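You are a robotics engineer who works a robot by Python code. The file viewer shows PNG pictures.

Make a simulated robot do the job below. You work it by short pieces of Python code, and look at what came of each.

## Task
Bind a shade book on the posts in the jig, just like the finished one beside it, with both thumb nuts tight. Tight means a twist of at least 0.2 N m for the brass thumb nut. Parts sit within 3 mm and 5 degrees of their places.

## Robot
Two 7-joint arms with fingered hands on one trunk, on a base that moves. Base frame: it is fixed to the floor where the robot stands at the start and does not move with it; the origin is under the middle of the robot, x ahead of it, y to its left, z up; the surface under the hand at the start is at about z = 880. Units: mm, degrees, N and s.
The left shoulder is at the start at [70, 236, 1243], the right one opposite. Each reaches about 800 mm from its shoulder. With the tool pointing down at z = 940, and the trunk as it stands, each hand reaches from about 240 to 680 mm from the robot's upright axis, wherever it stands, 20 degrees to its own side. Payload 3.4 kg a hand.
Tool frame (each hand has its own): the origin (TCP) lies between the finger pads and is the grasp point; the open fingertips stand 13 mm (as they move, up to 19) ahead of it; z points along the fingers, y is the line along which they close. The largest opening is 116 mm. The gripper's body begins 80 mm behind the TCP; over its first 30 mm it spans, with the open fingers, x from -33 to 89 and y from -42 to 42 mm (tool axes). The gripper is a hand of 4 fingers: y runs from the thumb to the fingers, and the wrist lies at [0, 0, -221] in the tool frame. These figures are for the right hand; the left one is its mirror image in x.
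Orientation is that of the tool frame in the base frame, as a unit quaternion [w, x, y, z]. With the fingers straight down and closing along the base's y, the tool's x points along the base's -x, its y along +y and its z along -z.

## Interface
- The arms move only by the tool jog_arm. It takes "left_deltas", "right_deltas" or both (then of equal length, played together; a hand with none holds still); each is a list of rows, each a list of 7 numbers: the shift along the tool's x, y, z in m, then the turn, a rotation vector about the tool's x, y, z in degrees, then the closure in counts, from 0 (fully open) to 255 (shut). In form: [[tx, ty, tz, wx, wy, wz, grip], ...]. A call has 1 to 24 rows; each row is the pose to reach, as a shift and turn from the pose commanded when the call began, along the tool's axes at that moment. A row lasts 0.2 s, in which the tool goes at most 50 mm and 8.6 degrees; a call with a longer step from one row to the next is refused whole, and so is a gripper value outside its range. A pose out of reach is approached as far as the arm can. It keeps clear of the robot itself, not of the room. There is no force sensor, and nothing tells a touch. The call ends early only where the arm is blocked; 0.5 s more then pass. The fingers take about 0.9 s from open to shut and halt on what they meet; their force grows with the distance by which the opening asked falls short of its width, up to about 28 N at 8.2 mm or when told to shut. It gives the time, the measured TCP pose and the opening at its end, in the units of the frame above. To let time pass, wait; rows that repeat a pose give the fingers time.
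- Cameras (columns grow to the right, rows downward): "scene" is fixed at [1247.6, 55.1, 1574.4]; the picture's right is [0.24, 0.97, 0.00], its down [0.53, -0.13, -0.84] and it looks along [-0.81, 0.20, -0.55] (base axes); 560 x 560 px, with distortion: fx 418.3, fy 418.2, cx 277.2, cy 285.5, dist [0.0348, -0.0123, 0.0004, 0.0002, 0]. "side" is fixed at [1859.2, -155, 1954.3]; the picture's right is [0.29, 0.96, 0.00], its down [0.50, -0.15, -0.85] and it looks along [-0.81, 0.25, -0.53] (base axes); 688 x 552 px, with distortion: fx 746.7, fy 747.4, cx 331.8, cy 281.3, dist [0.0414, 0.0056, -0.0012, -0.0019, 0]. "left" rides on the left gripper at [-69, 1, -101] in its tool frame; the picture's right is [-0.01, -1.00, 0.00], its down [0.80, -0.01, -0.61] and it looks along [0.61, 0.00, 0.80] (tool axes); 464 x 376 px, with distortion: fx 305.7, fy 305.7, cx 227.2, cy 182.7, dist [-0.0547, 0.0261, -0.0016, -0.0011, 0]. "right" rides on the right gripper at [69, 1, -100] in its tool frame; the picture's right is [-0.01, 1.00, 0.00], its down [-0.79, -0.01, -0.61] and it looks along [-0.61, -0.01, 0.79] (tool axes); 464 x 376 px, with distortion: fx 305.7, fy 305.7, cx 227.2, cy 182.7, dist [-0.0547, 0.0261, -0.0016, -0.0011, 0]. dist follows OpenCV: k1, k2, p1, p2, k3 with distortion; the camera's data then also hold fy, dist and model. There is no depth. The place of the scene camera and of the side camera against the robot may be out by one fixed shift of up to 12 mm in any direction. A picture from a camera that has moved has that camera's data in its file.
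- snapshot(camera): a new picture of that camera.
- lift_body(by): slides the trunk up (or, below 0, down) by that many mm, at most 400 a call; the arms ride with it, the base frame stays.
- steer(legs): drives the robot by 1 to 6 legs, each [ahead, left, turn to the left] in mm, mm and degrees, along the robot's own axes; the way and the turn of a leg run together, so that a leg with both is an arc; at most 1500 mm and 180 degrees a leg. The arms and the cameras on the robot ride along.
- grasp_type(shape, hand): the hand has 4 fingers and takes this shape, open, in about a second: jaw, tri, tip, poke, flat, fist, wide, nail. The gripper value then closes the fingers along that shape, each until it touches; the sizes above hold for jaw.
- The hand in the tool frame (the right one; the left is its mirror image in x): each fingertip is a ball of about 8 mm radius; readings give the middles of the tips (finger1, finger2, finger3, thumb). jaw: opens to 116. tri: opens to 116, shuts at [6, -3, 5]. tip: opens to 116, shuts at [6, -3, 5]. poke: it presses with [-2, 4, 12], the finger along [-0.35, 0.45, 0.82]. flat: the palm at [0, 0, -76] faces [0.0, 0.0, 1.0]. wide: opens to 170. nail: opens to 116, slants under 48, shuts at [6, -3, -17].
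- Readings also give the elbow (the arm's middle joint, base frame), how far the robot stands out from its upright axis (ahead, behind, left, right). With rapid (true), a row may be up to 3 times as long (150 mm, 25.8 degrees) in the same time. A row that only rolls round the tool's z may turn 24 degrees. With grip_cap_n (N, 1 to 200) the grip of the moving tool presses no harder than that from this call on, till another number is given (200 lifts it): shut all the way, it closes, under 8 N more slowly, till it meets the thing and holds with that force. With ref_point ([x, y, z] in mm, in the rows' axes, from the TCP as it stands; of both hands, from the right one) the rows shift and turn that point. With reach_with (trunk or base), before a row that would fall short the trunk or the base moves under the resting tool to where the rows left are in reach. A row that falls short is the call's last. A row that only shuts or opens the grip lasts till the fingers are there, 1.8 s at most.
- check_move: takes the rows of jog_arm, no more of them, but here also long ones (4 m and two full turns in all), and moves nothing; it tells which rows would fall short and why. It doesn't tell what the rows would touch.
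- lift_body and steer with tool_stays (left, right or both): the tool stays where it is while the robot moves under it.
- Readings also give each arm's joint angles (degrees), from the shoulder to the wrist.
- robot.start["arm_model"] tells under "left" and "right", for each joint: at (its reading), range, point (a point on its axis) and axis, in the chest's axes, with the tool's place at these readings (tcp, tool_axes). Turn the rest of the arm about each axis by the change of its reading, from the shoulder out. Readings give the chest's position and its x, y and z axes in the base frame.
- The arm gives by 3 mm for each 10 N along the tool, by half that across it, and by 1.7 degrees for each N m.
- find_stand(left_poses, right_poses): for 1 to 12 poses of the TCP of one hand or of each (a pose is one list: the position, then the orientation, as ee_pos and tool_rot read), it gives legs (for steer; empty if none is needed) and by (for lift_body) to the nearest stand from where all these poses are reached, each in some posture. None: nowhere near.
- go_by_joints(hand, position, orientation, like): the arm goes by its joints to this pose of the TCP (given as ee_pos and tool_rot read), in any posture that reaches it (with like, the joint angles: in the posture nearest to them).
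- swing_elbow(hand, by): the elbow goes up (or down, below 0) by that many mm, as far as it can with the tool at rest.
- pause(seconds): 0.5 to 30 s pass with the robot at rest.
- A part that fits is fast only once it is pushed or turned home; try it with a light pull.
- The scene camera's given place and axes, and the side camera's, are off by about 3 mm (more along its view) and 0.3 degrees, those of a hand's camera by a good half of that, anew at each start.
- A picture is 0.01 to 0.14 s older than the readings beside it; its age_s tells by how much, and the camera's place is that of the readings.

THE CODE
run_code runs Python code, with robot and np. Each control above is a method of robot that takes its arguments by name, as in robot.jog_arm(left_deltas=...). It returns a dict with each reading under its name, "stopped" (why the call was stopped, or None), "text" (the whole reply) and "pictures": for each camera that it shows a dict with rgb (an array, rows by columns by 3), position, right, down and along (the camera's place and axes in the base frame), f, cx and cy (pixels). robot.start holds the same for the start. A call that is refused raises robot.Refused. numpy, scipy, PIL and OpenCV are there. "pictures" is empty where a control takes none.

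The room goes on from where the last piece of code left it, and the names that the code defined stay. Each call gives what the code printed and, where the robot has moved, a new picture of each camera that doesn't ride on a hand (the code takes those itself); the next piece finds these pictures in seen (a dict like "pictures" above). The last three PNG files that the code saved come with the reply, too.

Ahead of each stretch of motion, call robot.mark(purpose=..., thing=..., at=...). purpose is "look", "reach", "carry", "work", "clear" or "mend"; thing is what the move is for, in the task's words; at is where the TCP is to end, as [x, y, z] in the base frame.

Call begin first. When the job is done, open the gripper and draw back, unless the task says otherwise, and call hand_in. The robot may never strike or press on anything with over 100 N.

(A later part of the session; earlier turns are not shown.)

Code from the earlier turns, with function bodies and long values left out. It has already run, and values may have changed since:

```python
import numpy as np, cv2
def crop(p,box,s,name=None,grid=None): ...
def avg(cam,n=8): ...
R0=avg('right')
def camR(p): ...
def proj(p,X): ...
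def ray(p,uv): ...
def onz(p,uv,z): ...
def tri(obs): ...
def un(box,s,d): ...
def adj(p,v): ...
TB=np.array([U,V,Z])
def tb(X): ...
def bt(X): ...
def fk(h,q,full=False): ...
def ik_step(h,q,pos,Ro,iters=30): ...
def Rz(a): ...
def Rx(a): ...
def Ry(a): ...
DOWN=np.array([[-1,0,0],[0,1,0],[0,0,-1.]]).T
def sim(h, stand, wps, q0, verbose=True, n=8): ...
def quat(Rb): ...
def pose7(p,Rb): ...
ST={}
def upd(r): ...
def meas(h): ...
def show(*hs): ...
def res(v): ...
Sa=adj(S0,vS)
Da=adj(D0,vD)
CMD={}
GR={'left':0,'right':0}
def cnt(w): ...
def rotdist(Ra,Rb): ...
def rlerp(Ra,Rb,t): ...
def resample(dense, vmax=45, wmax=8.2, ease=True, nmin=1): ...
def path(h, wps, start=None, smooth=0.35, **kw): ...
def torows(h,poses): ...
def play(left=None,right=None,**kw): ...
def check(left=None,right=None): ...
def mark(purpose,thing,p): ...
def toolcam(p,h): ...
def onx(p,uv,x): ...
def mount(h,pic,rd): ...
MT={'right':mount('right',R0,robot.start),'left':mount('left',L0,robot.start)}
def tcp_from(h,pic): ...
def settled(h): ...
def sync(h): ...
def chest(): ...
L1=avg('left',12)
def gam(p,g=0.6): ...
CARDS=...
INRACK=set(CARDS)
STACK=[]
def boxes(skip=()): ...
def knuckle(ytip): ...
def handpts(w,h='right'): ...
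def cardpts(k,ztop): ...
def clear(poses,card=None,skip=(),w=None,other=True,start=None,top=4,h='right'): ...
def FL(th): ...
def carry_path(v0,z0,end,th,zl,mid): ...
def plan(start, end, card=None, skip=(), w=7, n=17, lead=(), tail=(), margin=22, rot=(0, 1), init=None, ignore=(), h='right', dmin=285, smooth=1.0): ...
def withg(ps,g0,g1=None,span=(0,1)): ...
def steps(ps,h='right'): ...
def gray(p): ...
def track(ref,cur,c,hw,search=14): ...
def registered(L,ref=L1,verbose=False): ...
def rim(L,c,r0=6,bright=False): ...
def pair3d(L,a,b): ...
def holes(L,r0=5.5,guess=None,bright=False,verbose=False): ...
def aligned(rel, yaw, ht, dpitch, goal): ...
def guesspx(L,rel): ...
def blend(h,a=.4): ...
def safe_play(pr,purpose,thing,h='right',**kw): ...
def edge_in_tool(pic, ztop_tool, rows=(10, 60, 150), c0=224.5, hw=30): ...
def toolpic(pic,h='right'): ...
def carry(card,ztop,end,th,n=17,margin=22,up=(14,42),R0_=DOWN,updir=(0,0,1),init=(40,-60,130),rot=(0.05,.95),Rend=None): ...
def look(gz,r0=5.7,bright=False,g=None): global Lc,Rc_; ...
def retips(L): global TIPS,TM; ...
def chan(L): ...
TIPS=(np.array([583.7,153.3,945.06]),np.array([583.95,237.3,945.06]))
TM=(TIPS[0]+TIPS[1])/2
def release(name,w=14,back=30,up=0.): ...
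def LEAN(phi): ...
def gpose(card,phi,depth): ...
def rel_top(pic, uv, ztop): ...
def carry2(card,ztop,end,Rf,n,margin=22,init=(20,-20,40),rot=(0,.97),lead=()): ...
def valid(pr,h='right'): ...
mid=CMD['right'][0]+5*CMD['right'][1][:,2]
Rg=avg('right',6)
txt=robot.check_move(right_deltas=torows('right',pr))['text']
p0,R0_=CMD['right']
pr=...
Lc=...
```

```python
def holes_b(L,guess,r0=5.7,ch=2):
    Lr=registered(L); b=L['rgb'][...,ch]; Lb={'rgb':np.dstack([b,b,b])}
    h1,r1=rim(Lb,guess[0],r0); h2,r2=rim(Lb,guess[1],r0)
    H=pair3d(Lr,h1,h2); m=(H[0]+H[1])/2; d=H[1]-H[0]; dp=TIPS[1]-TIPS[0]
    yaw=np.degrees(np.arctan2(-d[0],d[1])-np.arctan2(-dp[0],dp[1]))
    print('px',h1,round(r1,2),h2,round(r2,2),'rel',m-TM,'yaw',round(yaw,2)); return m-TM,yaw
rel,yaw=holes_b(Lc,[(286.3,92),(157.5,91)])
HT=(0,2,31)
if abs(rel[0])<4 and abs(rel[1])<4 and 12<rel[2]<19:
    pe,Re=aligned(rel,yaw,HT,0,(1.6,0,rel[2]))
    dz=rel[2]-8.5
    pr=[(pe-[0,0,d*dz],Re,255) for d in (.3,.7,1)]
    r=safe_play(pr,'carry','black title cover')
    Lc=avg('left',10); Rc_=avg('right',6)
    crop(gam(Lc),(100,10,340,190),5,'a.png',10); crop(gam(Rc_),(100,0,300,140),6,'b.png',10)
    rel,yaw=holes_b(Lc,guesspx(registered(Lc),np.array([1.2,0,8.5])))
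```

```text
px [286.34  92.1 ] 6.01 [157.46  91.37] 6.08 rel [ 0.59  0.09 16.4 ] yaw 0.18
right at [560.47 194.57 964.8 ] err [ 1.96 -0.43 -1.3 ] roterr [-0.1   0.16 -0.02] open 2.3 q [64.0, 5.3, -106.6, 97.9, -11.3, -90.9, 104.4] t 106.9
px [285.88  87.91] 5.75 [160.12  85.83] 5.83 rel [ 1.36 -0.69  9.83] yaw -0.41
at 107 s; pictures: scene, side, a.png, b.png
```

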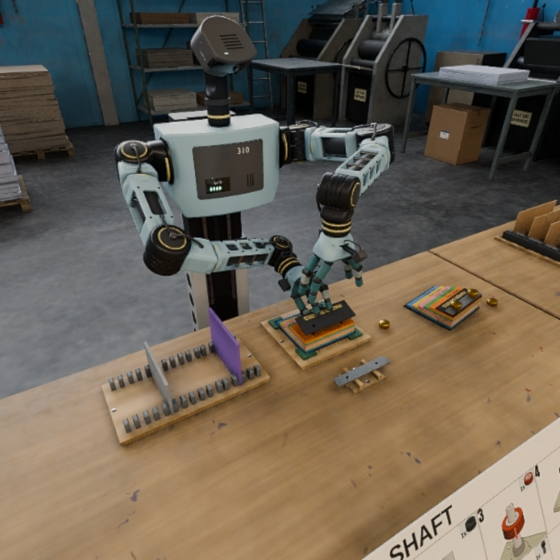

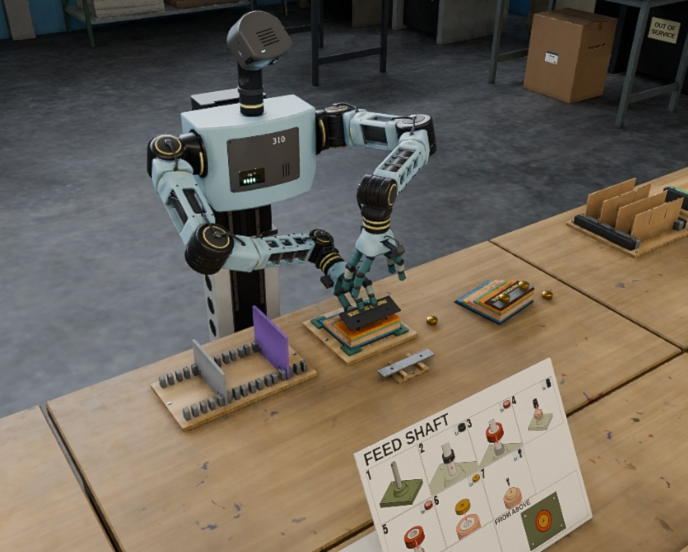

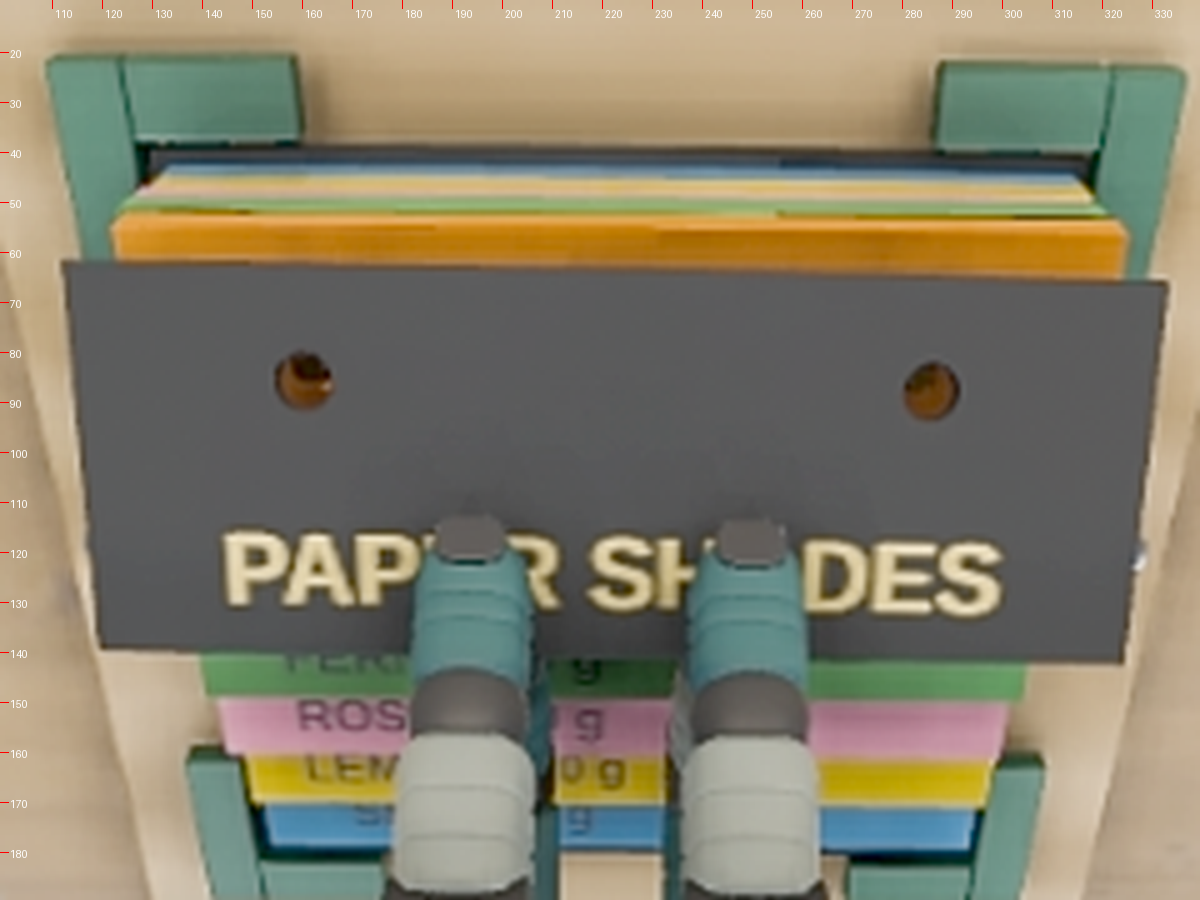

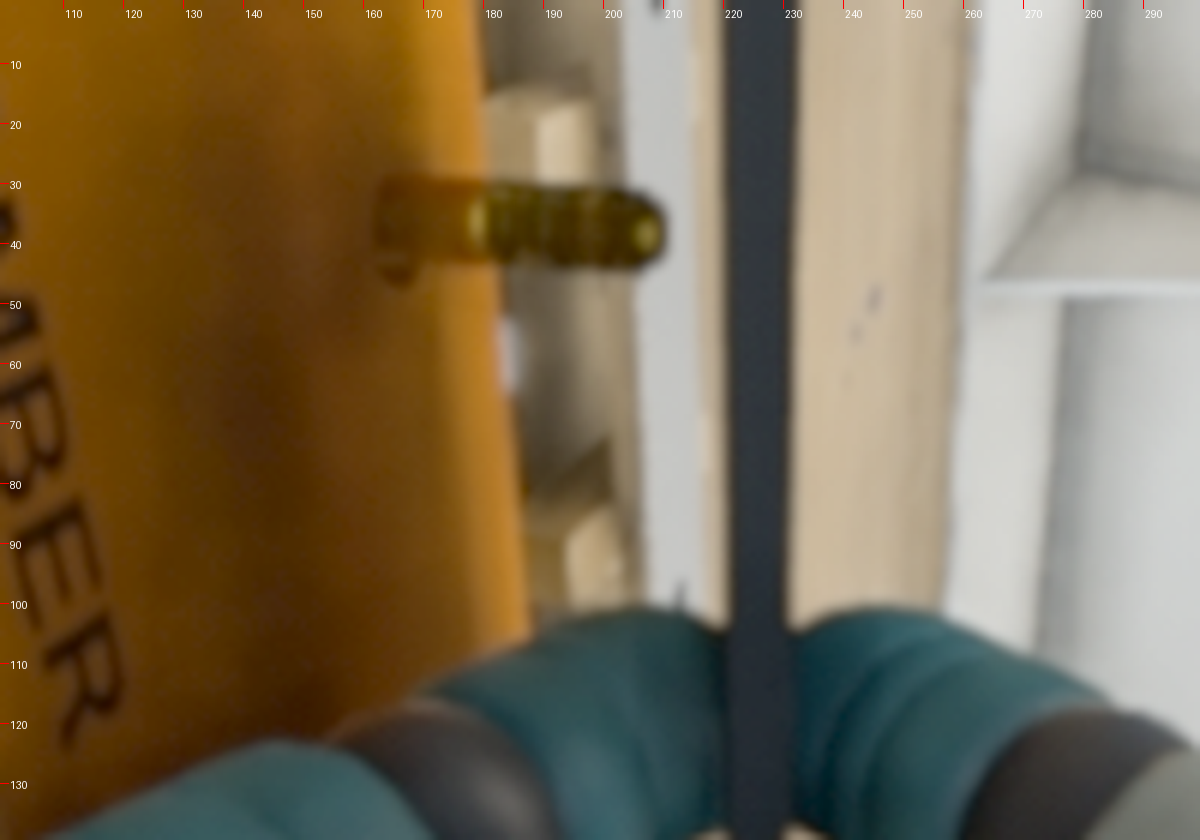

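```python
p,R=CMD['right']; hm=np.array([0,0,31.]); h0=p+R@hm; Ry0=Rz(0.3)@R
pr=[]
for dz,dth,du in [(1.2,0,.1),(3.2,0.5,.1),(5.2,3,0),(7.2,6,-.2),(8.8,9,-.4)]:
    Rn=Ry(dth)@Ry0; pr.append((h0+[du,.65,-dz]-Rn@hm,Rn,255))
for q in pr: print(q[0],end=' '); clear([(q[0]+[1,0,-1.3],q[1],0)],None,w=0,top=2)
clear([(q[0]+[1,0,-1.3],q[1],0)],None,w=9,top=2)
r=safe_play(pr,'carry','black title cover')
Lc=avg('left',10); Rc_=avg('right',6)
crop(gam(Lc),(100,10,340,190),5,'a.png',10); crop(gam(Rc_),(0,0,300,240),4,'b.png',10)
rel,yaw=holes_b(Lc,guesspx(registered(Lc),np.array([1.2,0,1])))
```

```text
[558.61 195.5  964.9 ] 1 rows; clearances [(('hand', 'st_green'), (2.3, 0.0)), (('hand', 'st_orange'), (3.0, 0.0))]
[558.69 195.5  963.16] 1 rows; clearances [(('hand', 'st_green'), (1.0, 0.0)), (('hand', 'st_orange'), (1.5, 0.0))]
[559.02 195.5  962.44] 1 rows; clearances [(('hand', 'st_orange'), (2.2, 0.0)), (('hand', 'st_green'), (2.4, 0.0))]
[559.42 195.5  961.95] 1 rows; clearances [(('hand', 'st_orange'), (3.4, 0.0)), (('hand', 'st_green'), (4.5, 0.0))]
[559.89 195.5  961.83] 1 rows; clearances [(('hand', 'st_orange'), (5.0, 0.0)), (('hand', 'st_green'), (7.0, 0.0))]
1 rows; clearances [(('hand', 'st_orange'), (3.1, 0.0)), (('hand', 'st_green'), (5.5, 0.0))]
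right at [560.88 195.6  960.7 ] err [ 0.99  0.1  -1.13] roterr [-0.03  0.01  0.04] open 2.3 q [65.3, 6.4, -102.3, 99.4, -1.2, -88.3, 100.0] t 108.4
px [282.28  83.06] 5.66 [160.23  81.64] 5.79 rel [1.78 0.84 1.88] yaw -0.13
at 108 s; pictures: scene, side, a.png, b.png
```

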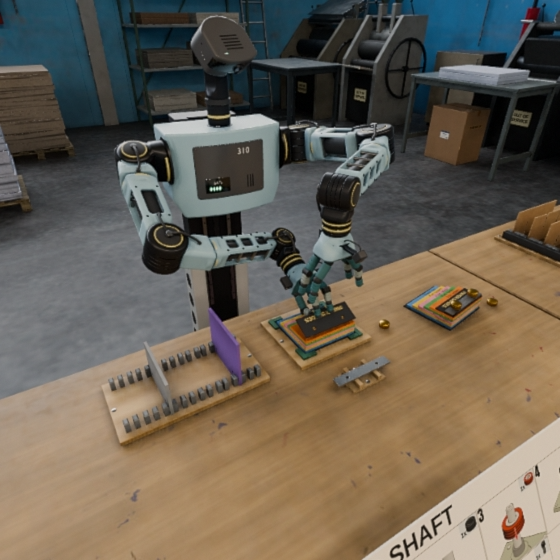

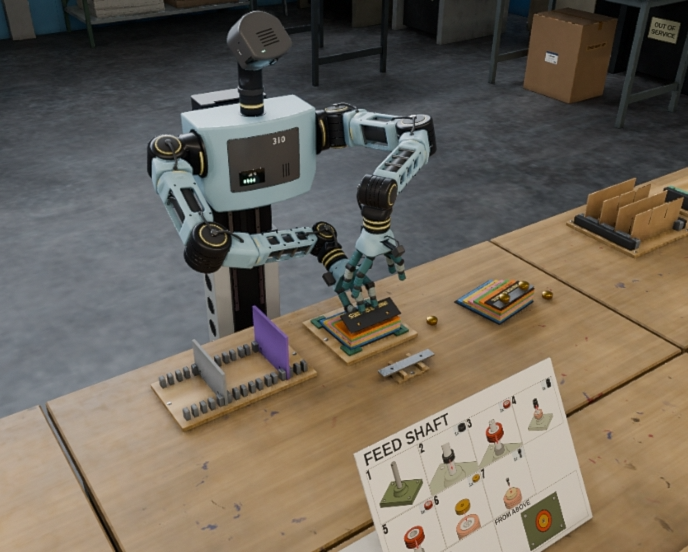

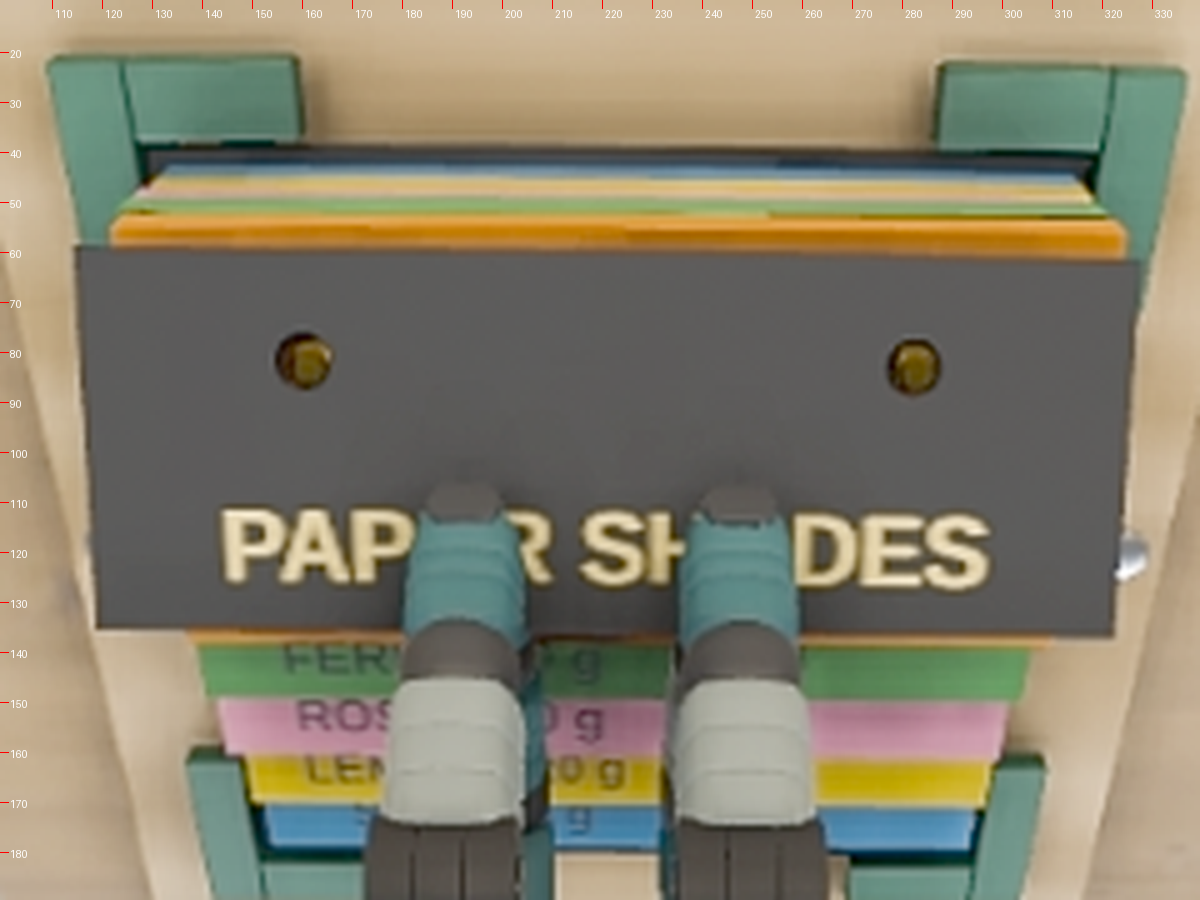

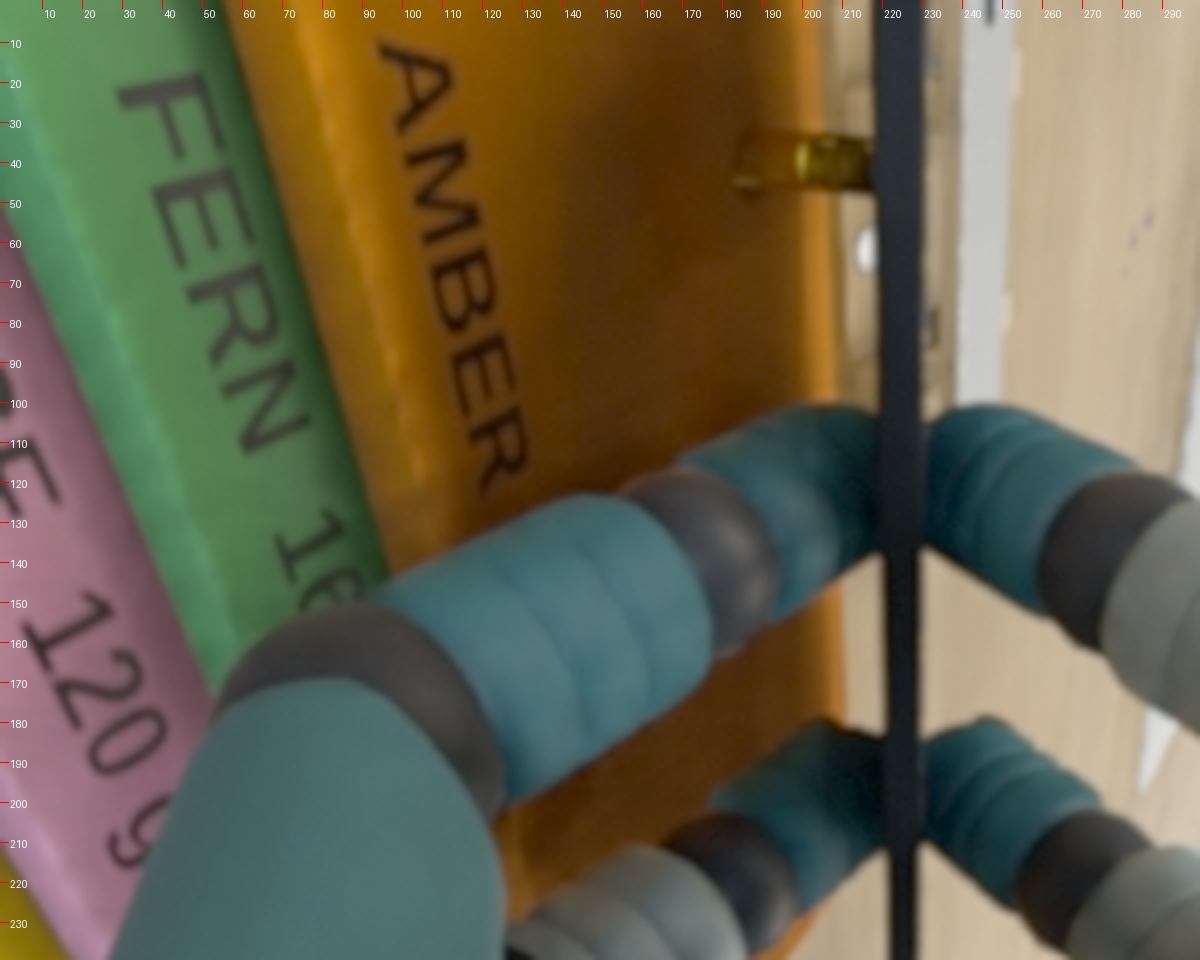

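```python
r=release('black title cover',w=10.5,up=0.,back=30); blend('right')
Lc=avg('left',8); crop(gam(Lc),(100,10,340,200),5,'a.png',10); L7=Lc
Rc_=avg('right',6); crop(gam(Rc_),(0,0,300,240),4,'b.png',10)
```

```text
7 rows; clearances [(('hand', 'st_orange'), (3.9, 1.0)), (('hand', 'st_green'), (7.4, 1.0)), (('hand', 'st_pink'), (11.8, 1.0)), (('hand', 'st_yellow'), (18.8, 1.0))]
right at [531.06 195.46 965.1 ] err [ 1.16 -0.04 -2.73] roterr [ 0.13  0.05 -0.05] open 12.8 q [64.0, 7.0, -102.7, 105.0, -2.6, -93.7, 100.1] t 110.8
at 111 s; pictures: scene, side, a.png, b.png
```

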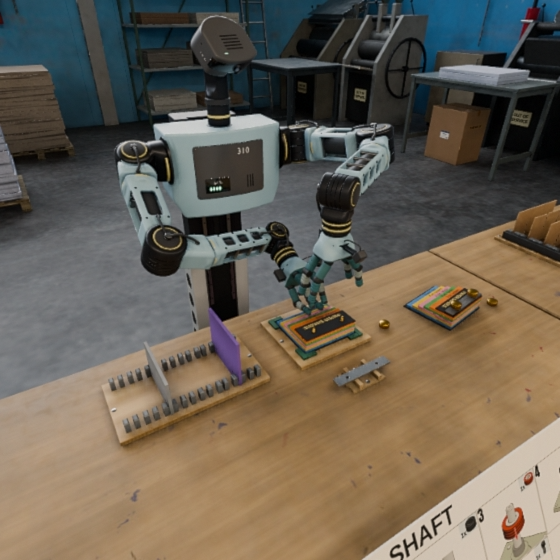

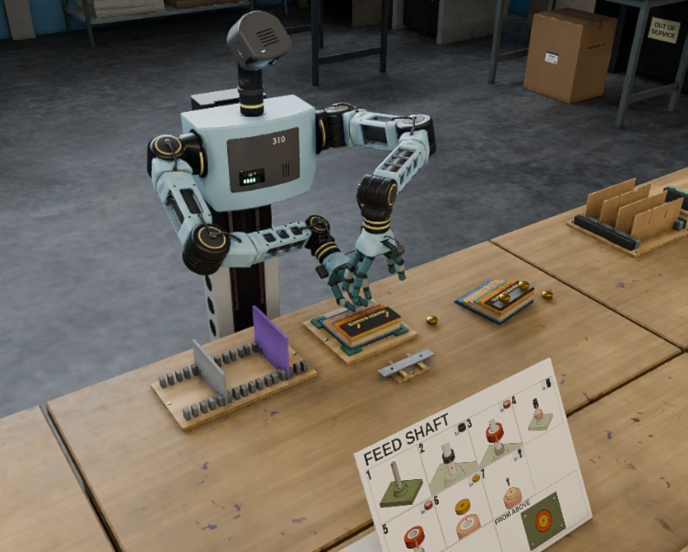

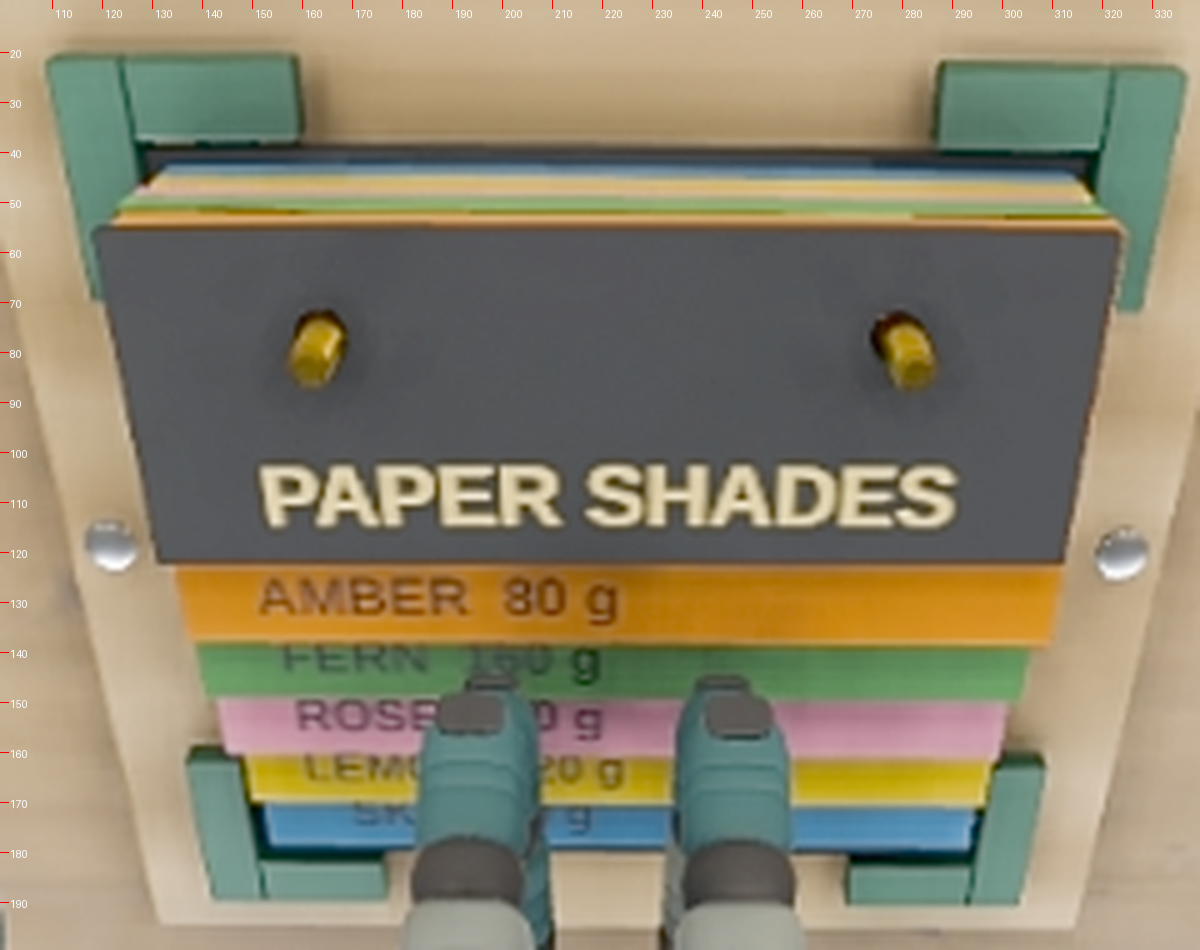

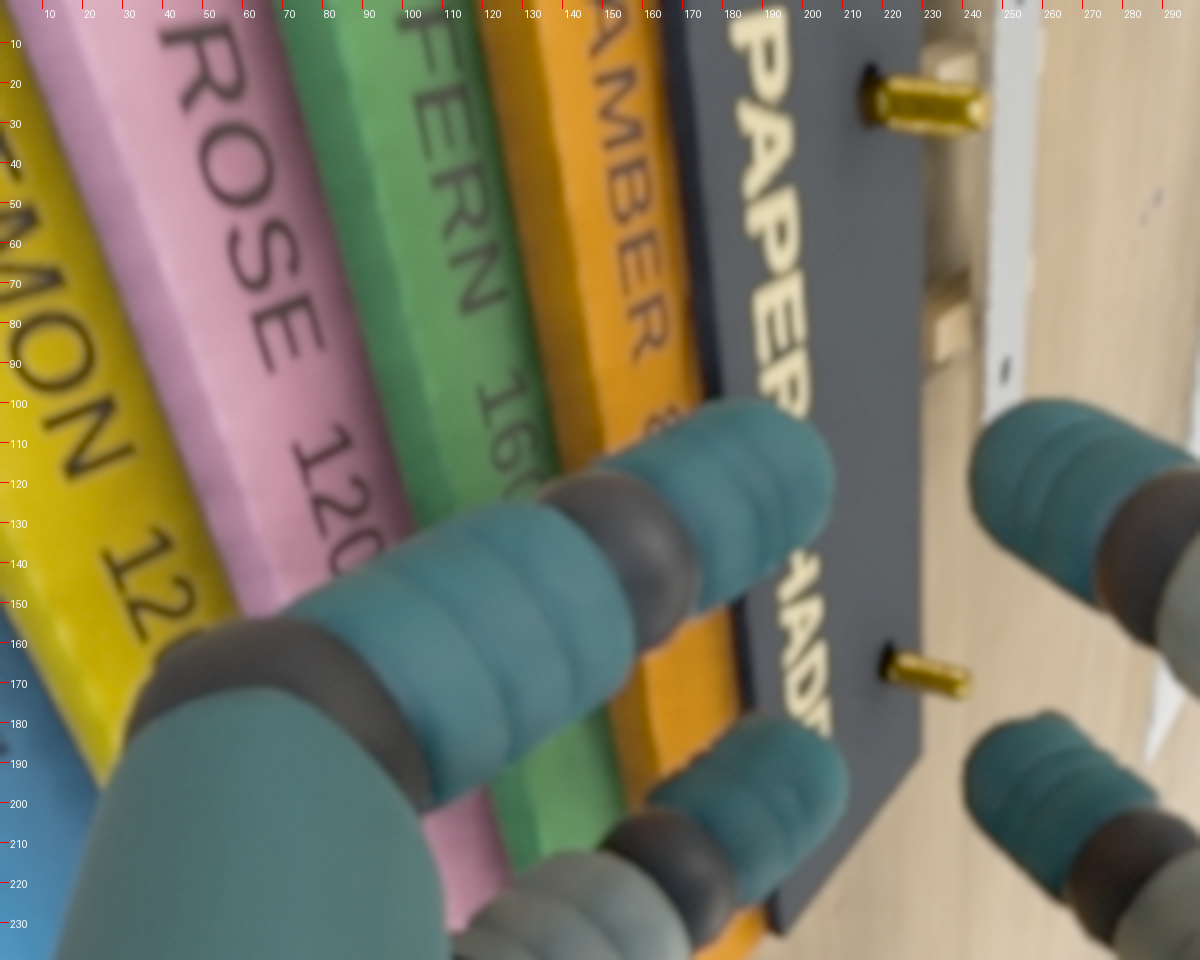

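```python
STACK.append('black')
crop(gam(R0),(0,0,220,90),7,'a.png',10)
for uv in [(82,42),(100,22),(137,12),(125,25)]:
    print(uv,[np.round(tb(onz(R0,uv,z))).tolist() for z in (0,200,500,800)])
YAW=lambda a: Rz(a)@DOWN
qLn=ST['left_joint angles']
for st in [(150,220,-15,1243),(170,215,-8,1243),(170,215,-8,1190)]:
    print(st)
    sim('left',st,[((717,192,960),YAW(90)),((717,192,905),YAW(90)),((588,192,960),YAW(90)),((605,362,895),YAW(0)),((588,150,955),YAW(0)),((685,686,895),YAW(0)),((588,234,955),YAW(0))],qLn)
print(robot.find_stand(left_poses=[pose7((717,192,905),YAW(90)),pose7((685,686,895),DOWN),pose7((588,150,950),DOWN)])['text'])
```

```text
(82, 42) [[429.0, -699.0, 0.0], [414.0, -601.0, 200.0], [392.0, -453.0, 500.0], [370.0, -305.0, 800.0]]
(100, 22) [[388.0, -593.0, 0.0], [380.0, -511.0, 200.0], [367.0, -389.0, 500.0], [355.0, -266.0, 800.0]]
(137, 12) [[401.0, -443.0, 0.0], [391.0, -385.0, 200.0], [375.0, -297.0, 500.0], [360.0, -210.0, 800.0]]
(125, 25) [[427.0, -507.0, 0.0], [412.0, -439.0, 200.0], [391.0, -336.0, 500.0], [369.0, -234.0, 800.0]]
(150, 220, -15, 1243)
left [717. 192. 960.] [  91.   23. -103.   71.  -85.   78.   62.] 0.0 0.0 elbow [ 551.  440. 1242.]
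left [717. 192. 905.] [  82.   22. -100.   67.  -91.   75.   61.] 0.0 0.0 elbow [ 548.  434. 1204.]
left [588. 192. 960.] [ 88.  34. -99. 105. -94.  81.  87.] 0.0 0.0 elbow [ 544.  489. 1232.]
left [605. 362. 895.] [  80.   64. -103.  115. -103.   73.  -22.] 0.0 0.0 elbow [ 472.  619. 1214.]
left [588. 150. 955.] [ 85.  25. -96.  98. -96.  83.  -2.] 0.0 0.0 elbow [ 549.  449. 1218.]
left [685. 686. 895.] [ 73.  83. -95.  72. -85.  69. -87.] 0.0 0.0 elbow [ 400.  673. 1224.]
left [588. 234. 955.] [  79.   43.  -90.  111. -100.   86.   -6.] 0.0 0.0 elbow [ 527.  532. 1203.]
(170, 215, -8, 1243)
left [717. 192. 960.] [  91.   14. -103.   67.  -84.   78.   60.] 0.0 0.0 elbow [ 544.  436. 1240.]
left [717. 192. 905.] [  82.   12. -101.   62.  -91.   76.   59.] 0.0 0.0 elbow [ 541.  429. 1202.]
left [588. 192. 960.] [  89.   25. -100.  102.  -93.   80.   86.] 0.0 0.0 elbow [ 540.  488. 1234.]
left [605. 362. 895.] [  82.   55. -105.  113. -103.   73.  -22.] 0.0 0.0 elbow [ 473.  619. 1213.]
left [588. 150. 955.] [ 86.  16. -97.  95. -94.  82.  -3.] 0.0 0.0 elbow [ 543.  448. 1221.]
left [685. 686. 895.] [ 76.  75. -96.  72. -87.  70. -86.] 0.0 0.0 elbow [ 398.  679. 1218.]
left [588. 234. 955.] [ 82.  34. -93. 109. -99.  85.  -7.] 0.0 0.0 elbow [ 525.  531. 1207.]
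(170, 215, -8, 1190)
left [717. 192. 960.] [  97.   14. -103.   68.  -79.   82.   60.] 0.0 0.0 elbow [ 543.  440. 1218.]
left [717. 192. 905.] [  89.   14. -101.   66.  -86.   79.   60.] 0.0 0.0 elbow [ 544.  437. 1182.]
left [588. 192. 960.] [ 97.  25. -99. 104. -85.  82.  86.] 0.0 0.0 elbow [ 538.  490. 1220.]
left [605. 362. 895.] [  90.   57. -103.  117.  -96.   78.  -22.] 0.0 0.0 elbow [ 469.  627. 1183.]
left [588. 150. 955.] [ 94.  17. -97.  96. -86.  84.  -3.] 0.0 0.0 elbow [ 544.  450. 1208.]
left [685. 686. 895.] [ 85.  78. -98.  76. -88.  78. -84.] 0.0 0.0 elbow [ 387.  686. 1180.]
left [588. 234. 955.] [ 91.  34. -93. 110. -90.  87.  -6.] 0.0 0.0 elbow [ 527.  532. 1193.]
legs: [[75.0, 75.0, 0.0], [0.0, 0.0, -30.0]]
by: -100.0
at 111 s; pictures: scene, side, a.png
```

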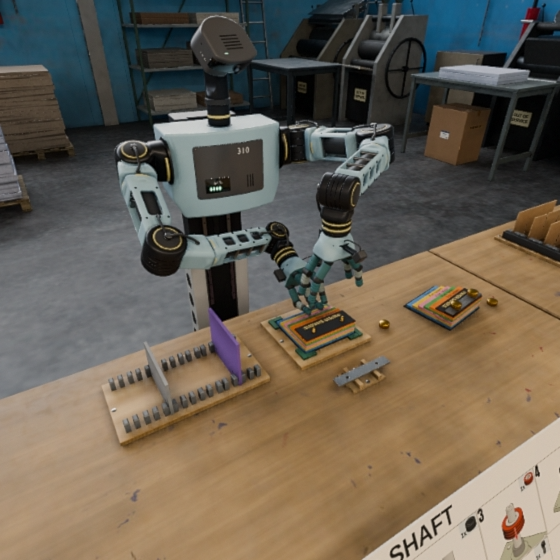

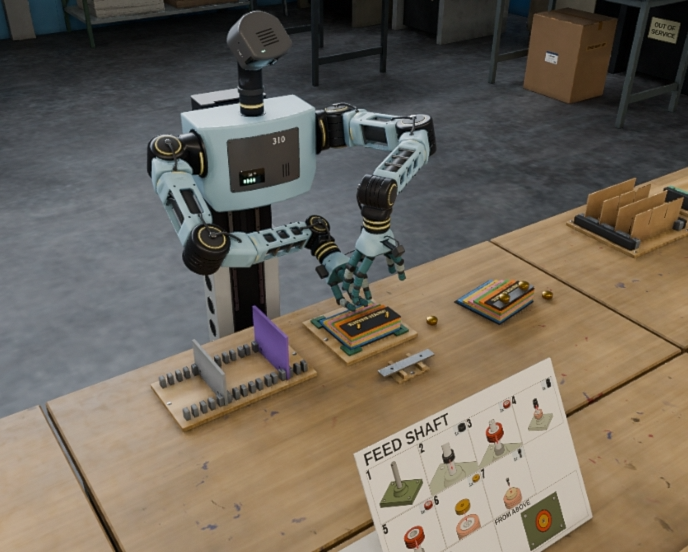

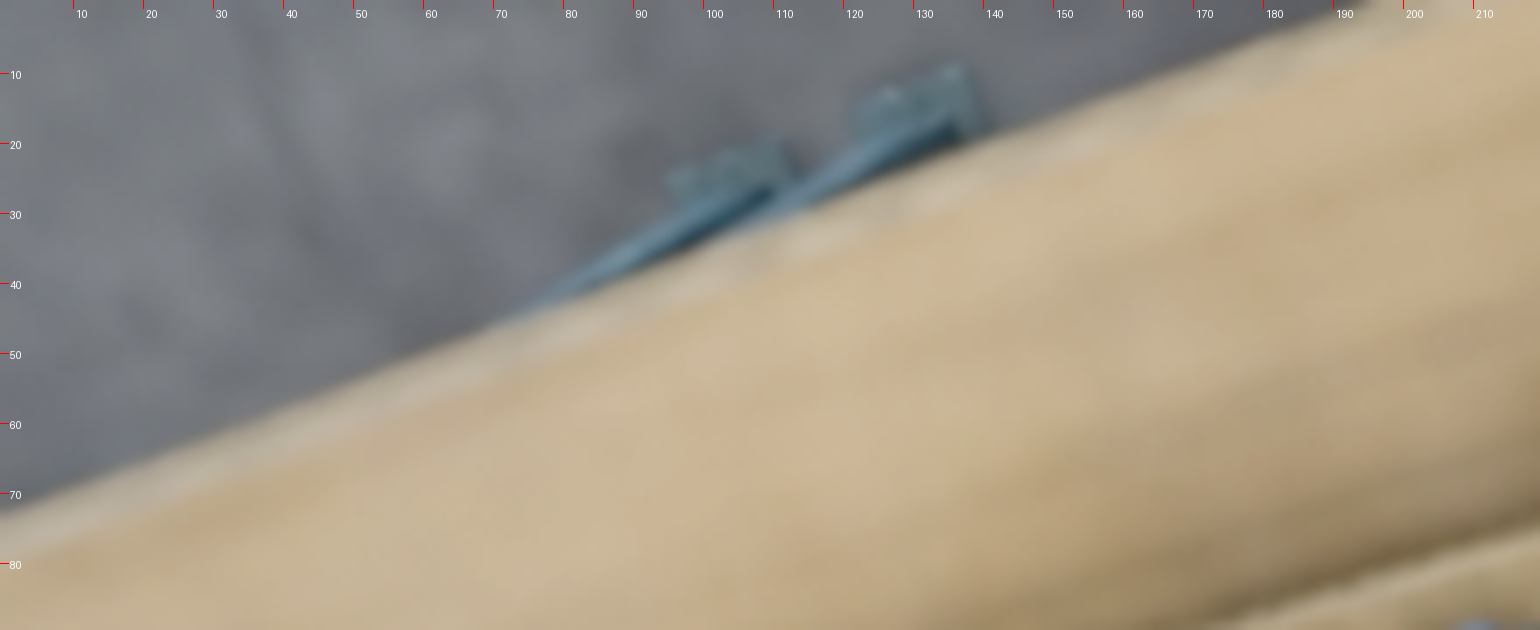

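```python
st0=np.array([*tb([*ST['robot x, y, heading'][:2],0])[:2],0]); h0=ST['robot x, y, heading'][2]-16.9; print(st0,h0)
st1=np.array([150,215,0.]); h1=-14
def ride(p,R,inv=False):
    a,b,d=(st1,st0,h0-h1) if inv else (st0,st1,h1-h0)
    return Rz(d)@(np.array(p,float)-a)+b,Rz(d)@R
PV=(np.array([528,8,1036.]),Rz(74)@FL(28))
def fakepic(h,p,R,base=None):
    q=dict(L1 if h=='left' else R0); t,M=MT[h]; Rb=TB.T@R; q['position']=bt(p)+Rb@t; q['right'],q['down'],q['along']=M@Rb.T; return q
print(proj(fakepic('right',*PV),[bt((588,150,949)),bt((588,234,949)),bt((588,150,975)),bt((588,234,975))]))
pp,Rp_=ride(*PV,inv=True); print(pp,Rp_[:,2])
print('left after ride',ride(*CMD['left'])[0])
pr=withg(plan(CMD['right'],(pp,Rp_),None,w=30,n=10,lead=[(CMD['right'][0]+[-8,-4,8],CMD['right'][1])],rot=(0,1),init=(0,0,20),margin=22,dmin=290),GR['right'],cnt(40),(.3,1))
steps(pr); clear(pr,None,top=4)
for p,R,g in pr: print(p,R[:,2])
print(robot.check_move(right_deltas=torows('right',pr))['text'],valid(pr))
clear([(pp,Rp_,cnt(40)),(PV[0],PV[1],cnt(40))],None,other=False)
sim('right',(55,162,h0,1243),[(q[0],q[1]) for q in pr[2::3]]+[(pp,Rp_)],ST['right_joint angles'])
```

```text
[ 53.14 159.44   0.  ] -4.999999999999998
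[[221.86  73.66]
 [258.82  29.39]
 [248.24  78.03]
 [282.52  31.8 ]]
[ 458.87   14.12 1036.  ] [ 0.11  0.88 -0.47]
left after ride [ 685.09  162.06 1054.62]
max step 27.070800855374625 7.5365700127044395
12 rows; clearances [(('hand', 'purple'), (-5.4, 11.0)), (('hand', 'st_orange'), (23.3, 0.0)), (('hand', 'st_green'), (26.5, 0.0)), (('hand', 'st_pink'), (30.6, 0.0))]
[522.1  191.07 975.03] [ 0.9   0.   -0.44]
[515.44 184.74 981.97] [ 0.89  0.12 -0.44]
[509.77 176.27 988.09] [ 0.87  0.23 -0.44]
[504.74 165.79 993.63] [ 0.83  0.34 -0.45]
[500.04 153.39 998.77] [ 0.77  0.45 -0.45]
[ 495.35  139.12 1003.74] [ 0.71  0.54 -0.45]
[ 490.37  122.99 1008.73] [ 0.63  0.63 -0.46]
[ 484.78  104.97 1013.94] [ 0.54  0.71 -0.46]
[ 478.7    85.08 1019.31] [ 0.44  0.77 -0.46]
[ 472.28   63.35 1024.81] [ 0.33  0.82 -0.46]
[ 465.63   39.72 1030.38] [ 0.22  0.86 -0.47]
[ 458.87   14.12 1036.  ] [ 0.11  0.88 -0.47]
every row is in reach
right fingertips at the last pose, as now bent (base frame): [[414.0, 155.0, 1046.0], [452.0, 161.0, 1046.0], [454.0, 148.0, 1022.0], [417.0, 142.0, 1022.0]] True
2 rows; clearances [(('hand', 'purple'), (-9.5, 1.0)), (('hand', 'clipNpurple'), (85.5, 0.7)), (('hand', 'clipNgreen'), (86.1, 0.7)), (('hand', 'clipNblack'), (90.2, 0.3))]
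right [509.77 176.27 988.09] [ 58.  23. -95. 120.  -7. -80.  85.] 0.0 0.0 elbow [ 316. -180. 1102.]
right [ 495.35  139.12 1003.74] [ 60.  47. -91. 131.   3. -47.  68.] 0.0 0.0 elbow [ 265. -275. 1137.]
right [ 478.7    85.08 1019.31] [  91.   63. -117.  128.   56.   -8.   19.] 0.0 0.0 elbow [ 229. -325. 1233.]
right [ 458.87   14.12 1036.  ] [ 101.   69. -121.  114.  -25.   40.   90.] 0.0 0.0 elbow [ 199. -338. 1250.]
right [ 458.87   14.12 1036.  ] [  83.   72. -102.  114.  -34.   43.   98.] 0.0 0.0 elbow [ 190. -341. 1224.]
at 111 s; pictures: scene, side
```

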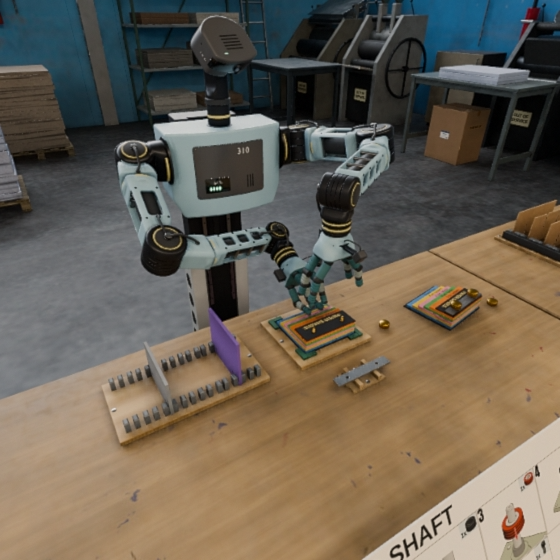

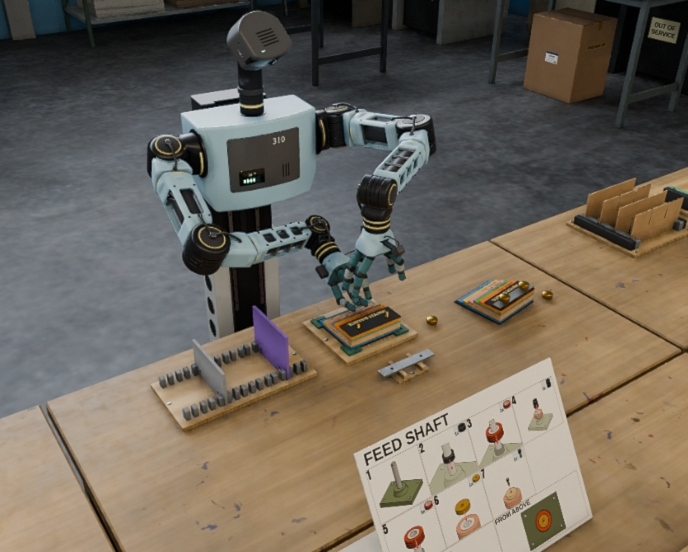

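```python
for PV in [(np.array([455,140,975.]),Rz(25)@FL(10)),(np.array([470,110,985.]),Rz(38)@FL(12)),(np.array([450,150,975.]),Rz(20)@FL(10))]:
    print('view',proj(fakepic('right',*PV),[bt((588,150,949)),bt((588,234,949)),bt((588,150,975)),bt((588,234,975))]).tolist())
    pp,Rp_=ride(*PV,inv=True); print(pp)
    pr=path('right',[(PV[0],PV[1]),(pp,Rp_)],smooth=0)
    print(robot.check_move(right_deltas=torows('right',pr))['text'])
    sim('right',(53,159,h0,1243),[PV,(pp,Rp_)],ST['right_joint angles'])
    clear([(PV[0],PV[1],cnt(30))],None)
print('chest corner',tb(tri([(Sa,(114,218)),(Da,(139,215))])),tb(tri([(Sa,(211,208)),(Da,(243,203))])))
```

```text
view [[222.9032567807468, 127.48681889395361], [229.81699110138456, 17.57627131452074], [254.40474601766604, 129.89272463812125], [263.58552208995434, 18.44505729548908]]
[366.12 133.07 975.  ]
every row is in reach
right fingertips at the last pose, as now bent (base frame): [[302.0, 252.0, 988.0], [331.0, 228.0, 988.0], [328.0, 224.0, 960.0], [299.0, 248.0, 960.0]]
right [455. 140. 975.] [  50.   39. -107.  127.  -44.  -67.   97.] 0.0 0.0 elbow [ 257. -248. 1088.]
right [366.12 133.07 975.  ] [  30.   52. -101.  138.  -61.  -55.   91.] 0.0 0.0 elbow [ 174. -288. 1074.]
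1 rows; clearances [(('hand', 'blk461118'), (33.4, 0.0)), (('hand', 'jig'), (34.9, 0.0)), (('hand', 'st_yellow'), (38.6, 0.0)), (('hand', 'st_blue'), (39.1, 0.0))]
view [[214.1703677673416, 123.56151314740704], [226.9744799232775, 20.68620040325095], [246.35980536426936, 126.4905437223268], [259.0573967763716, 21.75172455816505]]
[385.63 105.79 985.  ]
every row is in reach
right fingertips at the last pose, as now bent (base frame): [[325.0, 229.0, 998.0], [359.0, 212.0, 998.0], [356.0, 207.0, 970.0], [322.0, 224.0, 970.0]]
right [470. 110. 985.] [  56.   54. -104.  130.  -44.  -41.  101.] 0.0 0.0 elbow [ 228. -301. 1134.]
right [385.63 105.79 985.  ] [ 37.  66. -95. 140. -58. -29.  99.] 0.0 0.0 elbow [ 159. -329. 1133.]
1 rows; clearances [(('hand', 'blk461118'), (44.3, 0.0)), (('hand', 'jig'), (46.0, 0.0)), (('hand', 'st_pink'), (46.9, 0.0)), (('hand', 'st_yellow'), (49.5, 0.0))]
view [[223.99208981663347, 124.85842642311351], [229.39623317263536, 13.99824263452578], [255.01896691623386, 127.19055650354635], [263.60854079380135, 14.819962298359485]]
[359.62 142.17 975.  ]
every row is in reach
right fingertips at the last pose, as now bent (base frame): [[294.0, 259.0, 988.0], [322.0, 233.0, 988.0], [318.0, 229.0, 960.0], [291.0, 256.0, 960.0]]
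right [450. 150. 975.] [  47.   33. -106.  126.  -44.  -76.   94.] 0.0 0.0 elbow [ 263. -223. 1072.]
right [359.62 142.17 975.  ] [  27.   45. -102.  137.  -61.  -64.   87.] 0.0 0.0 elbow [ 175. -266. 1051.]
1 rows; clearances [(('hand', 'blk461118'), (36.4, 0.0)), (('hand', 'jig'), (38.5, 0.0)), (('hand', 'st_blue'), (41.6, 0.0)), (('hand', 'st_yellow'), (41.8, 0.0))]
chest corner [  62.33 -155.2  1094.67] [ 168.75   83.85 1108.92]
at 111 s; pictures: scene, side
```

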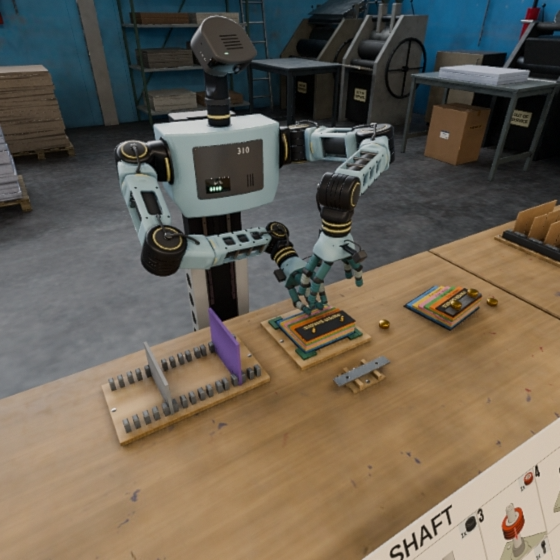

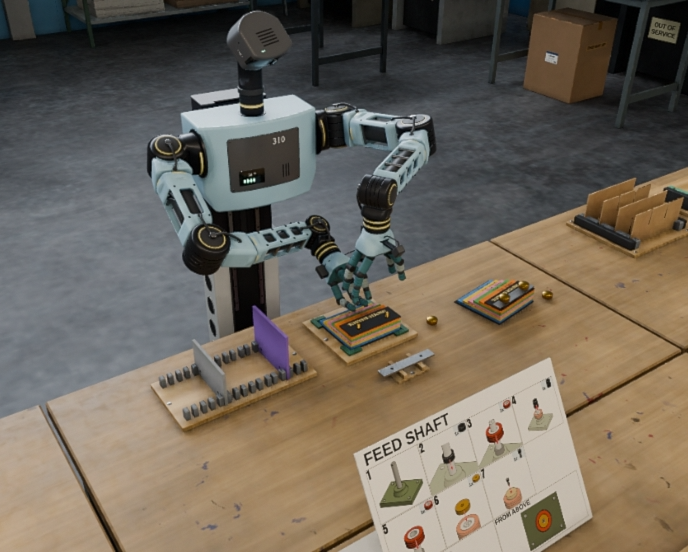

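```python
PV=(np.array([460,150,974.]),Rz(24)@FL(10))
print(proj(fakepic('right',*PV),[bt((588,152,949)),bt((588,236,949))]))
p,R=CMD['right']
pr=path('right',[(p+[-30,-10,9],rlerp(R,PV[1],.2),cnt(20)),(PV[0],PV[1],cnt(36))],vmax=30)
clear(pr,None,top=3); steps(pr)
r=safe_play(pr,'clear','black title cover')
th=h1-h0; dw=st1-st0; d=Rz(-(h0+th/2))@dw/np.sinc(np.radians(th/2)/np.pi); print(d,th)
lp=ride(*CMD['left'])[0]
mark('reach','metal strip',lp)
r=upd(robot.steer(legs=[[float(d[0]),float(d[1]),float(th)]],tool_stays='right')); print(r['text']); show()
print(settled('left')[0],settled('right')[0])
Lc=avg('left',8); Rc_=avg('right',6); crop(Lc,(0,0,464,376),3,'a.png',20); crop(Rc_,(0,0,464,376),3,'b.png',20)
```

```text
[[222.57 134.98]
 [229.29  23.12]]
5 rows; clearances [(('hand', 'st_orange'), (22.6, 0.0)), (('hand', 'st_green'), (22.8, 0.0)), (('hand', 'st_pink'), (26.6, 0.0))]
max step 24.411847540265832 7.6681535606141935
right at [463.07 149.54 973.4 ] err [ 3.07 -0.46 -0.6 ] roterr [ 0.03  0.15 -0.15] open 35.5 q [70.5, 27.7, -125.7, 126.4, -36.2, -81.1, 110.7] t 112.3
[86.45 70.86  0.  ] -9.000000000000002
t: 115.3
left_ee_pos: [608.4, 354.8, 1055.0]
left_tool_rot: [-0.003, -0.07, 0.998, 0.0]
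left_opening: 116.0
left_shape: jaw
left_fingertips: [[-19.2, 65.7, 4.7], [18.3, 66.3, 5.2], [19.3, -65.9, 5.3], [-18.3, -65.9, 5.4]]
left_joint angles: [101.1, 20.9, -99.9, 76.9, -78.4, 86.8, -30.2]
left_elbow: [397.6, 575.4, 1291.6]
right_ee_pos: [400.0, 277.8, 974.1]
right_tool_rot: [0.265, 0.319, 0.697, 0.585]
right_opening: 35.6
right_shape: jaw
right_fingertips: [[19.0, 26.2, 5.0], [-18.7, 25.8, 5.3], [-18.9, -26.4, 4.7], [18.3, -25.9, 4.9]]
right_joint angles: [69.4, 31.2, -137.7, 136.9, -50.0, -83.9, 109.0]
right_elbow: [391.2, -93.2, 1139.7]
trunk travel left (down, up): [-750.0, 190.0]
robot x, y, heading: [83.8, 251.6, 3.2]
stands out: [628.0, 263.0, 377.0, 435.0]
chest position: [85.0, 250.9, 1243.2]
chest axes: [[0.9986, 0.0536, -0.0023], [-0.0536, 0.9986, 0.0003], [0.0023, -0.0001, 1.0]]
left [ 685.27  162.61 1055.  ] x [-0.988, 0.154, 0.006] z [-0.006, 0.001, -1.0] open 116.0 q [101.1, 20.9, -99.9, 76.9, -78.4, 86.8, -30.2] elb [ 547.7   434.97 1291.6 ]
right [463.48 149.52 974.1 ] x [-0.408, 0.913, 0.004] z [0.898, 0.403, -0.175] open 35.6 q [69.4, 31.2, -137.7, 136.9, -50.0, -83.9, 109.0] elb [ 347.21 -202.9  1139.7 ]
t 115.3 stopped None chest [ 154.27  215.35 1243.2 ]
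[ 686.77  162.65 1055.43] [461.97 148.39 974.81]
at 115 s; pictures: scene, side, a.png, b.png
```

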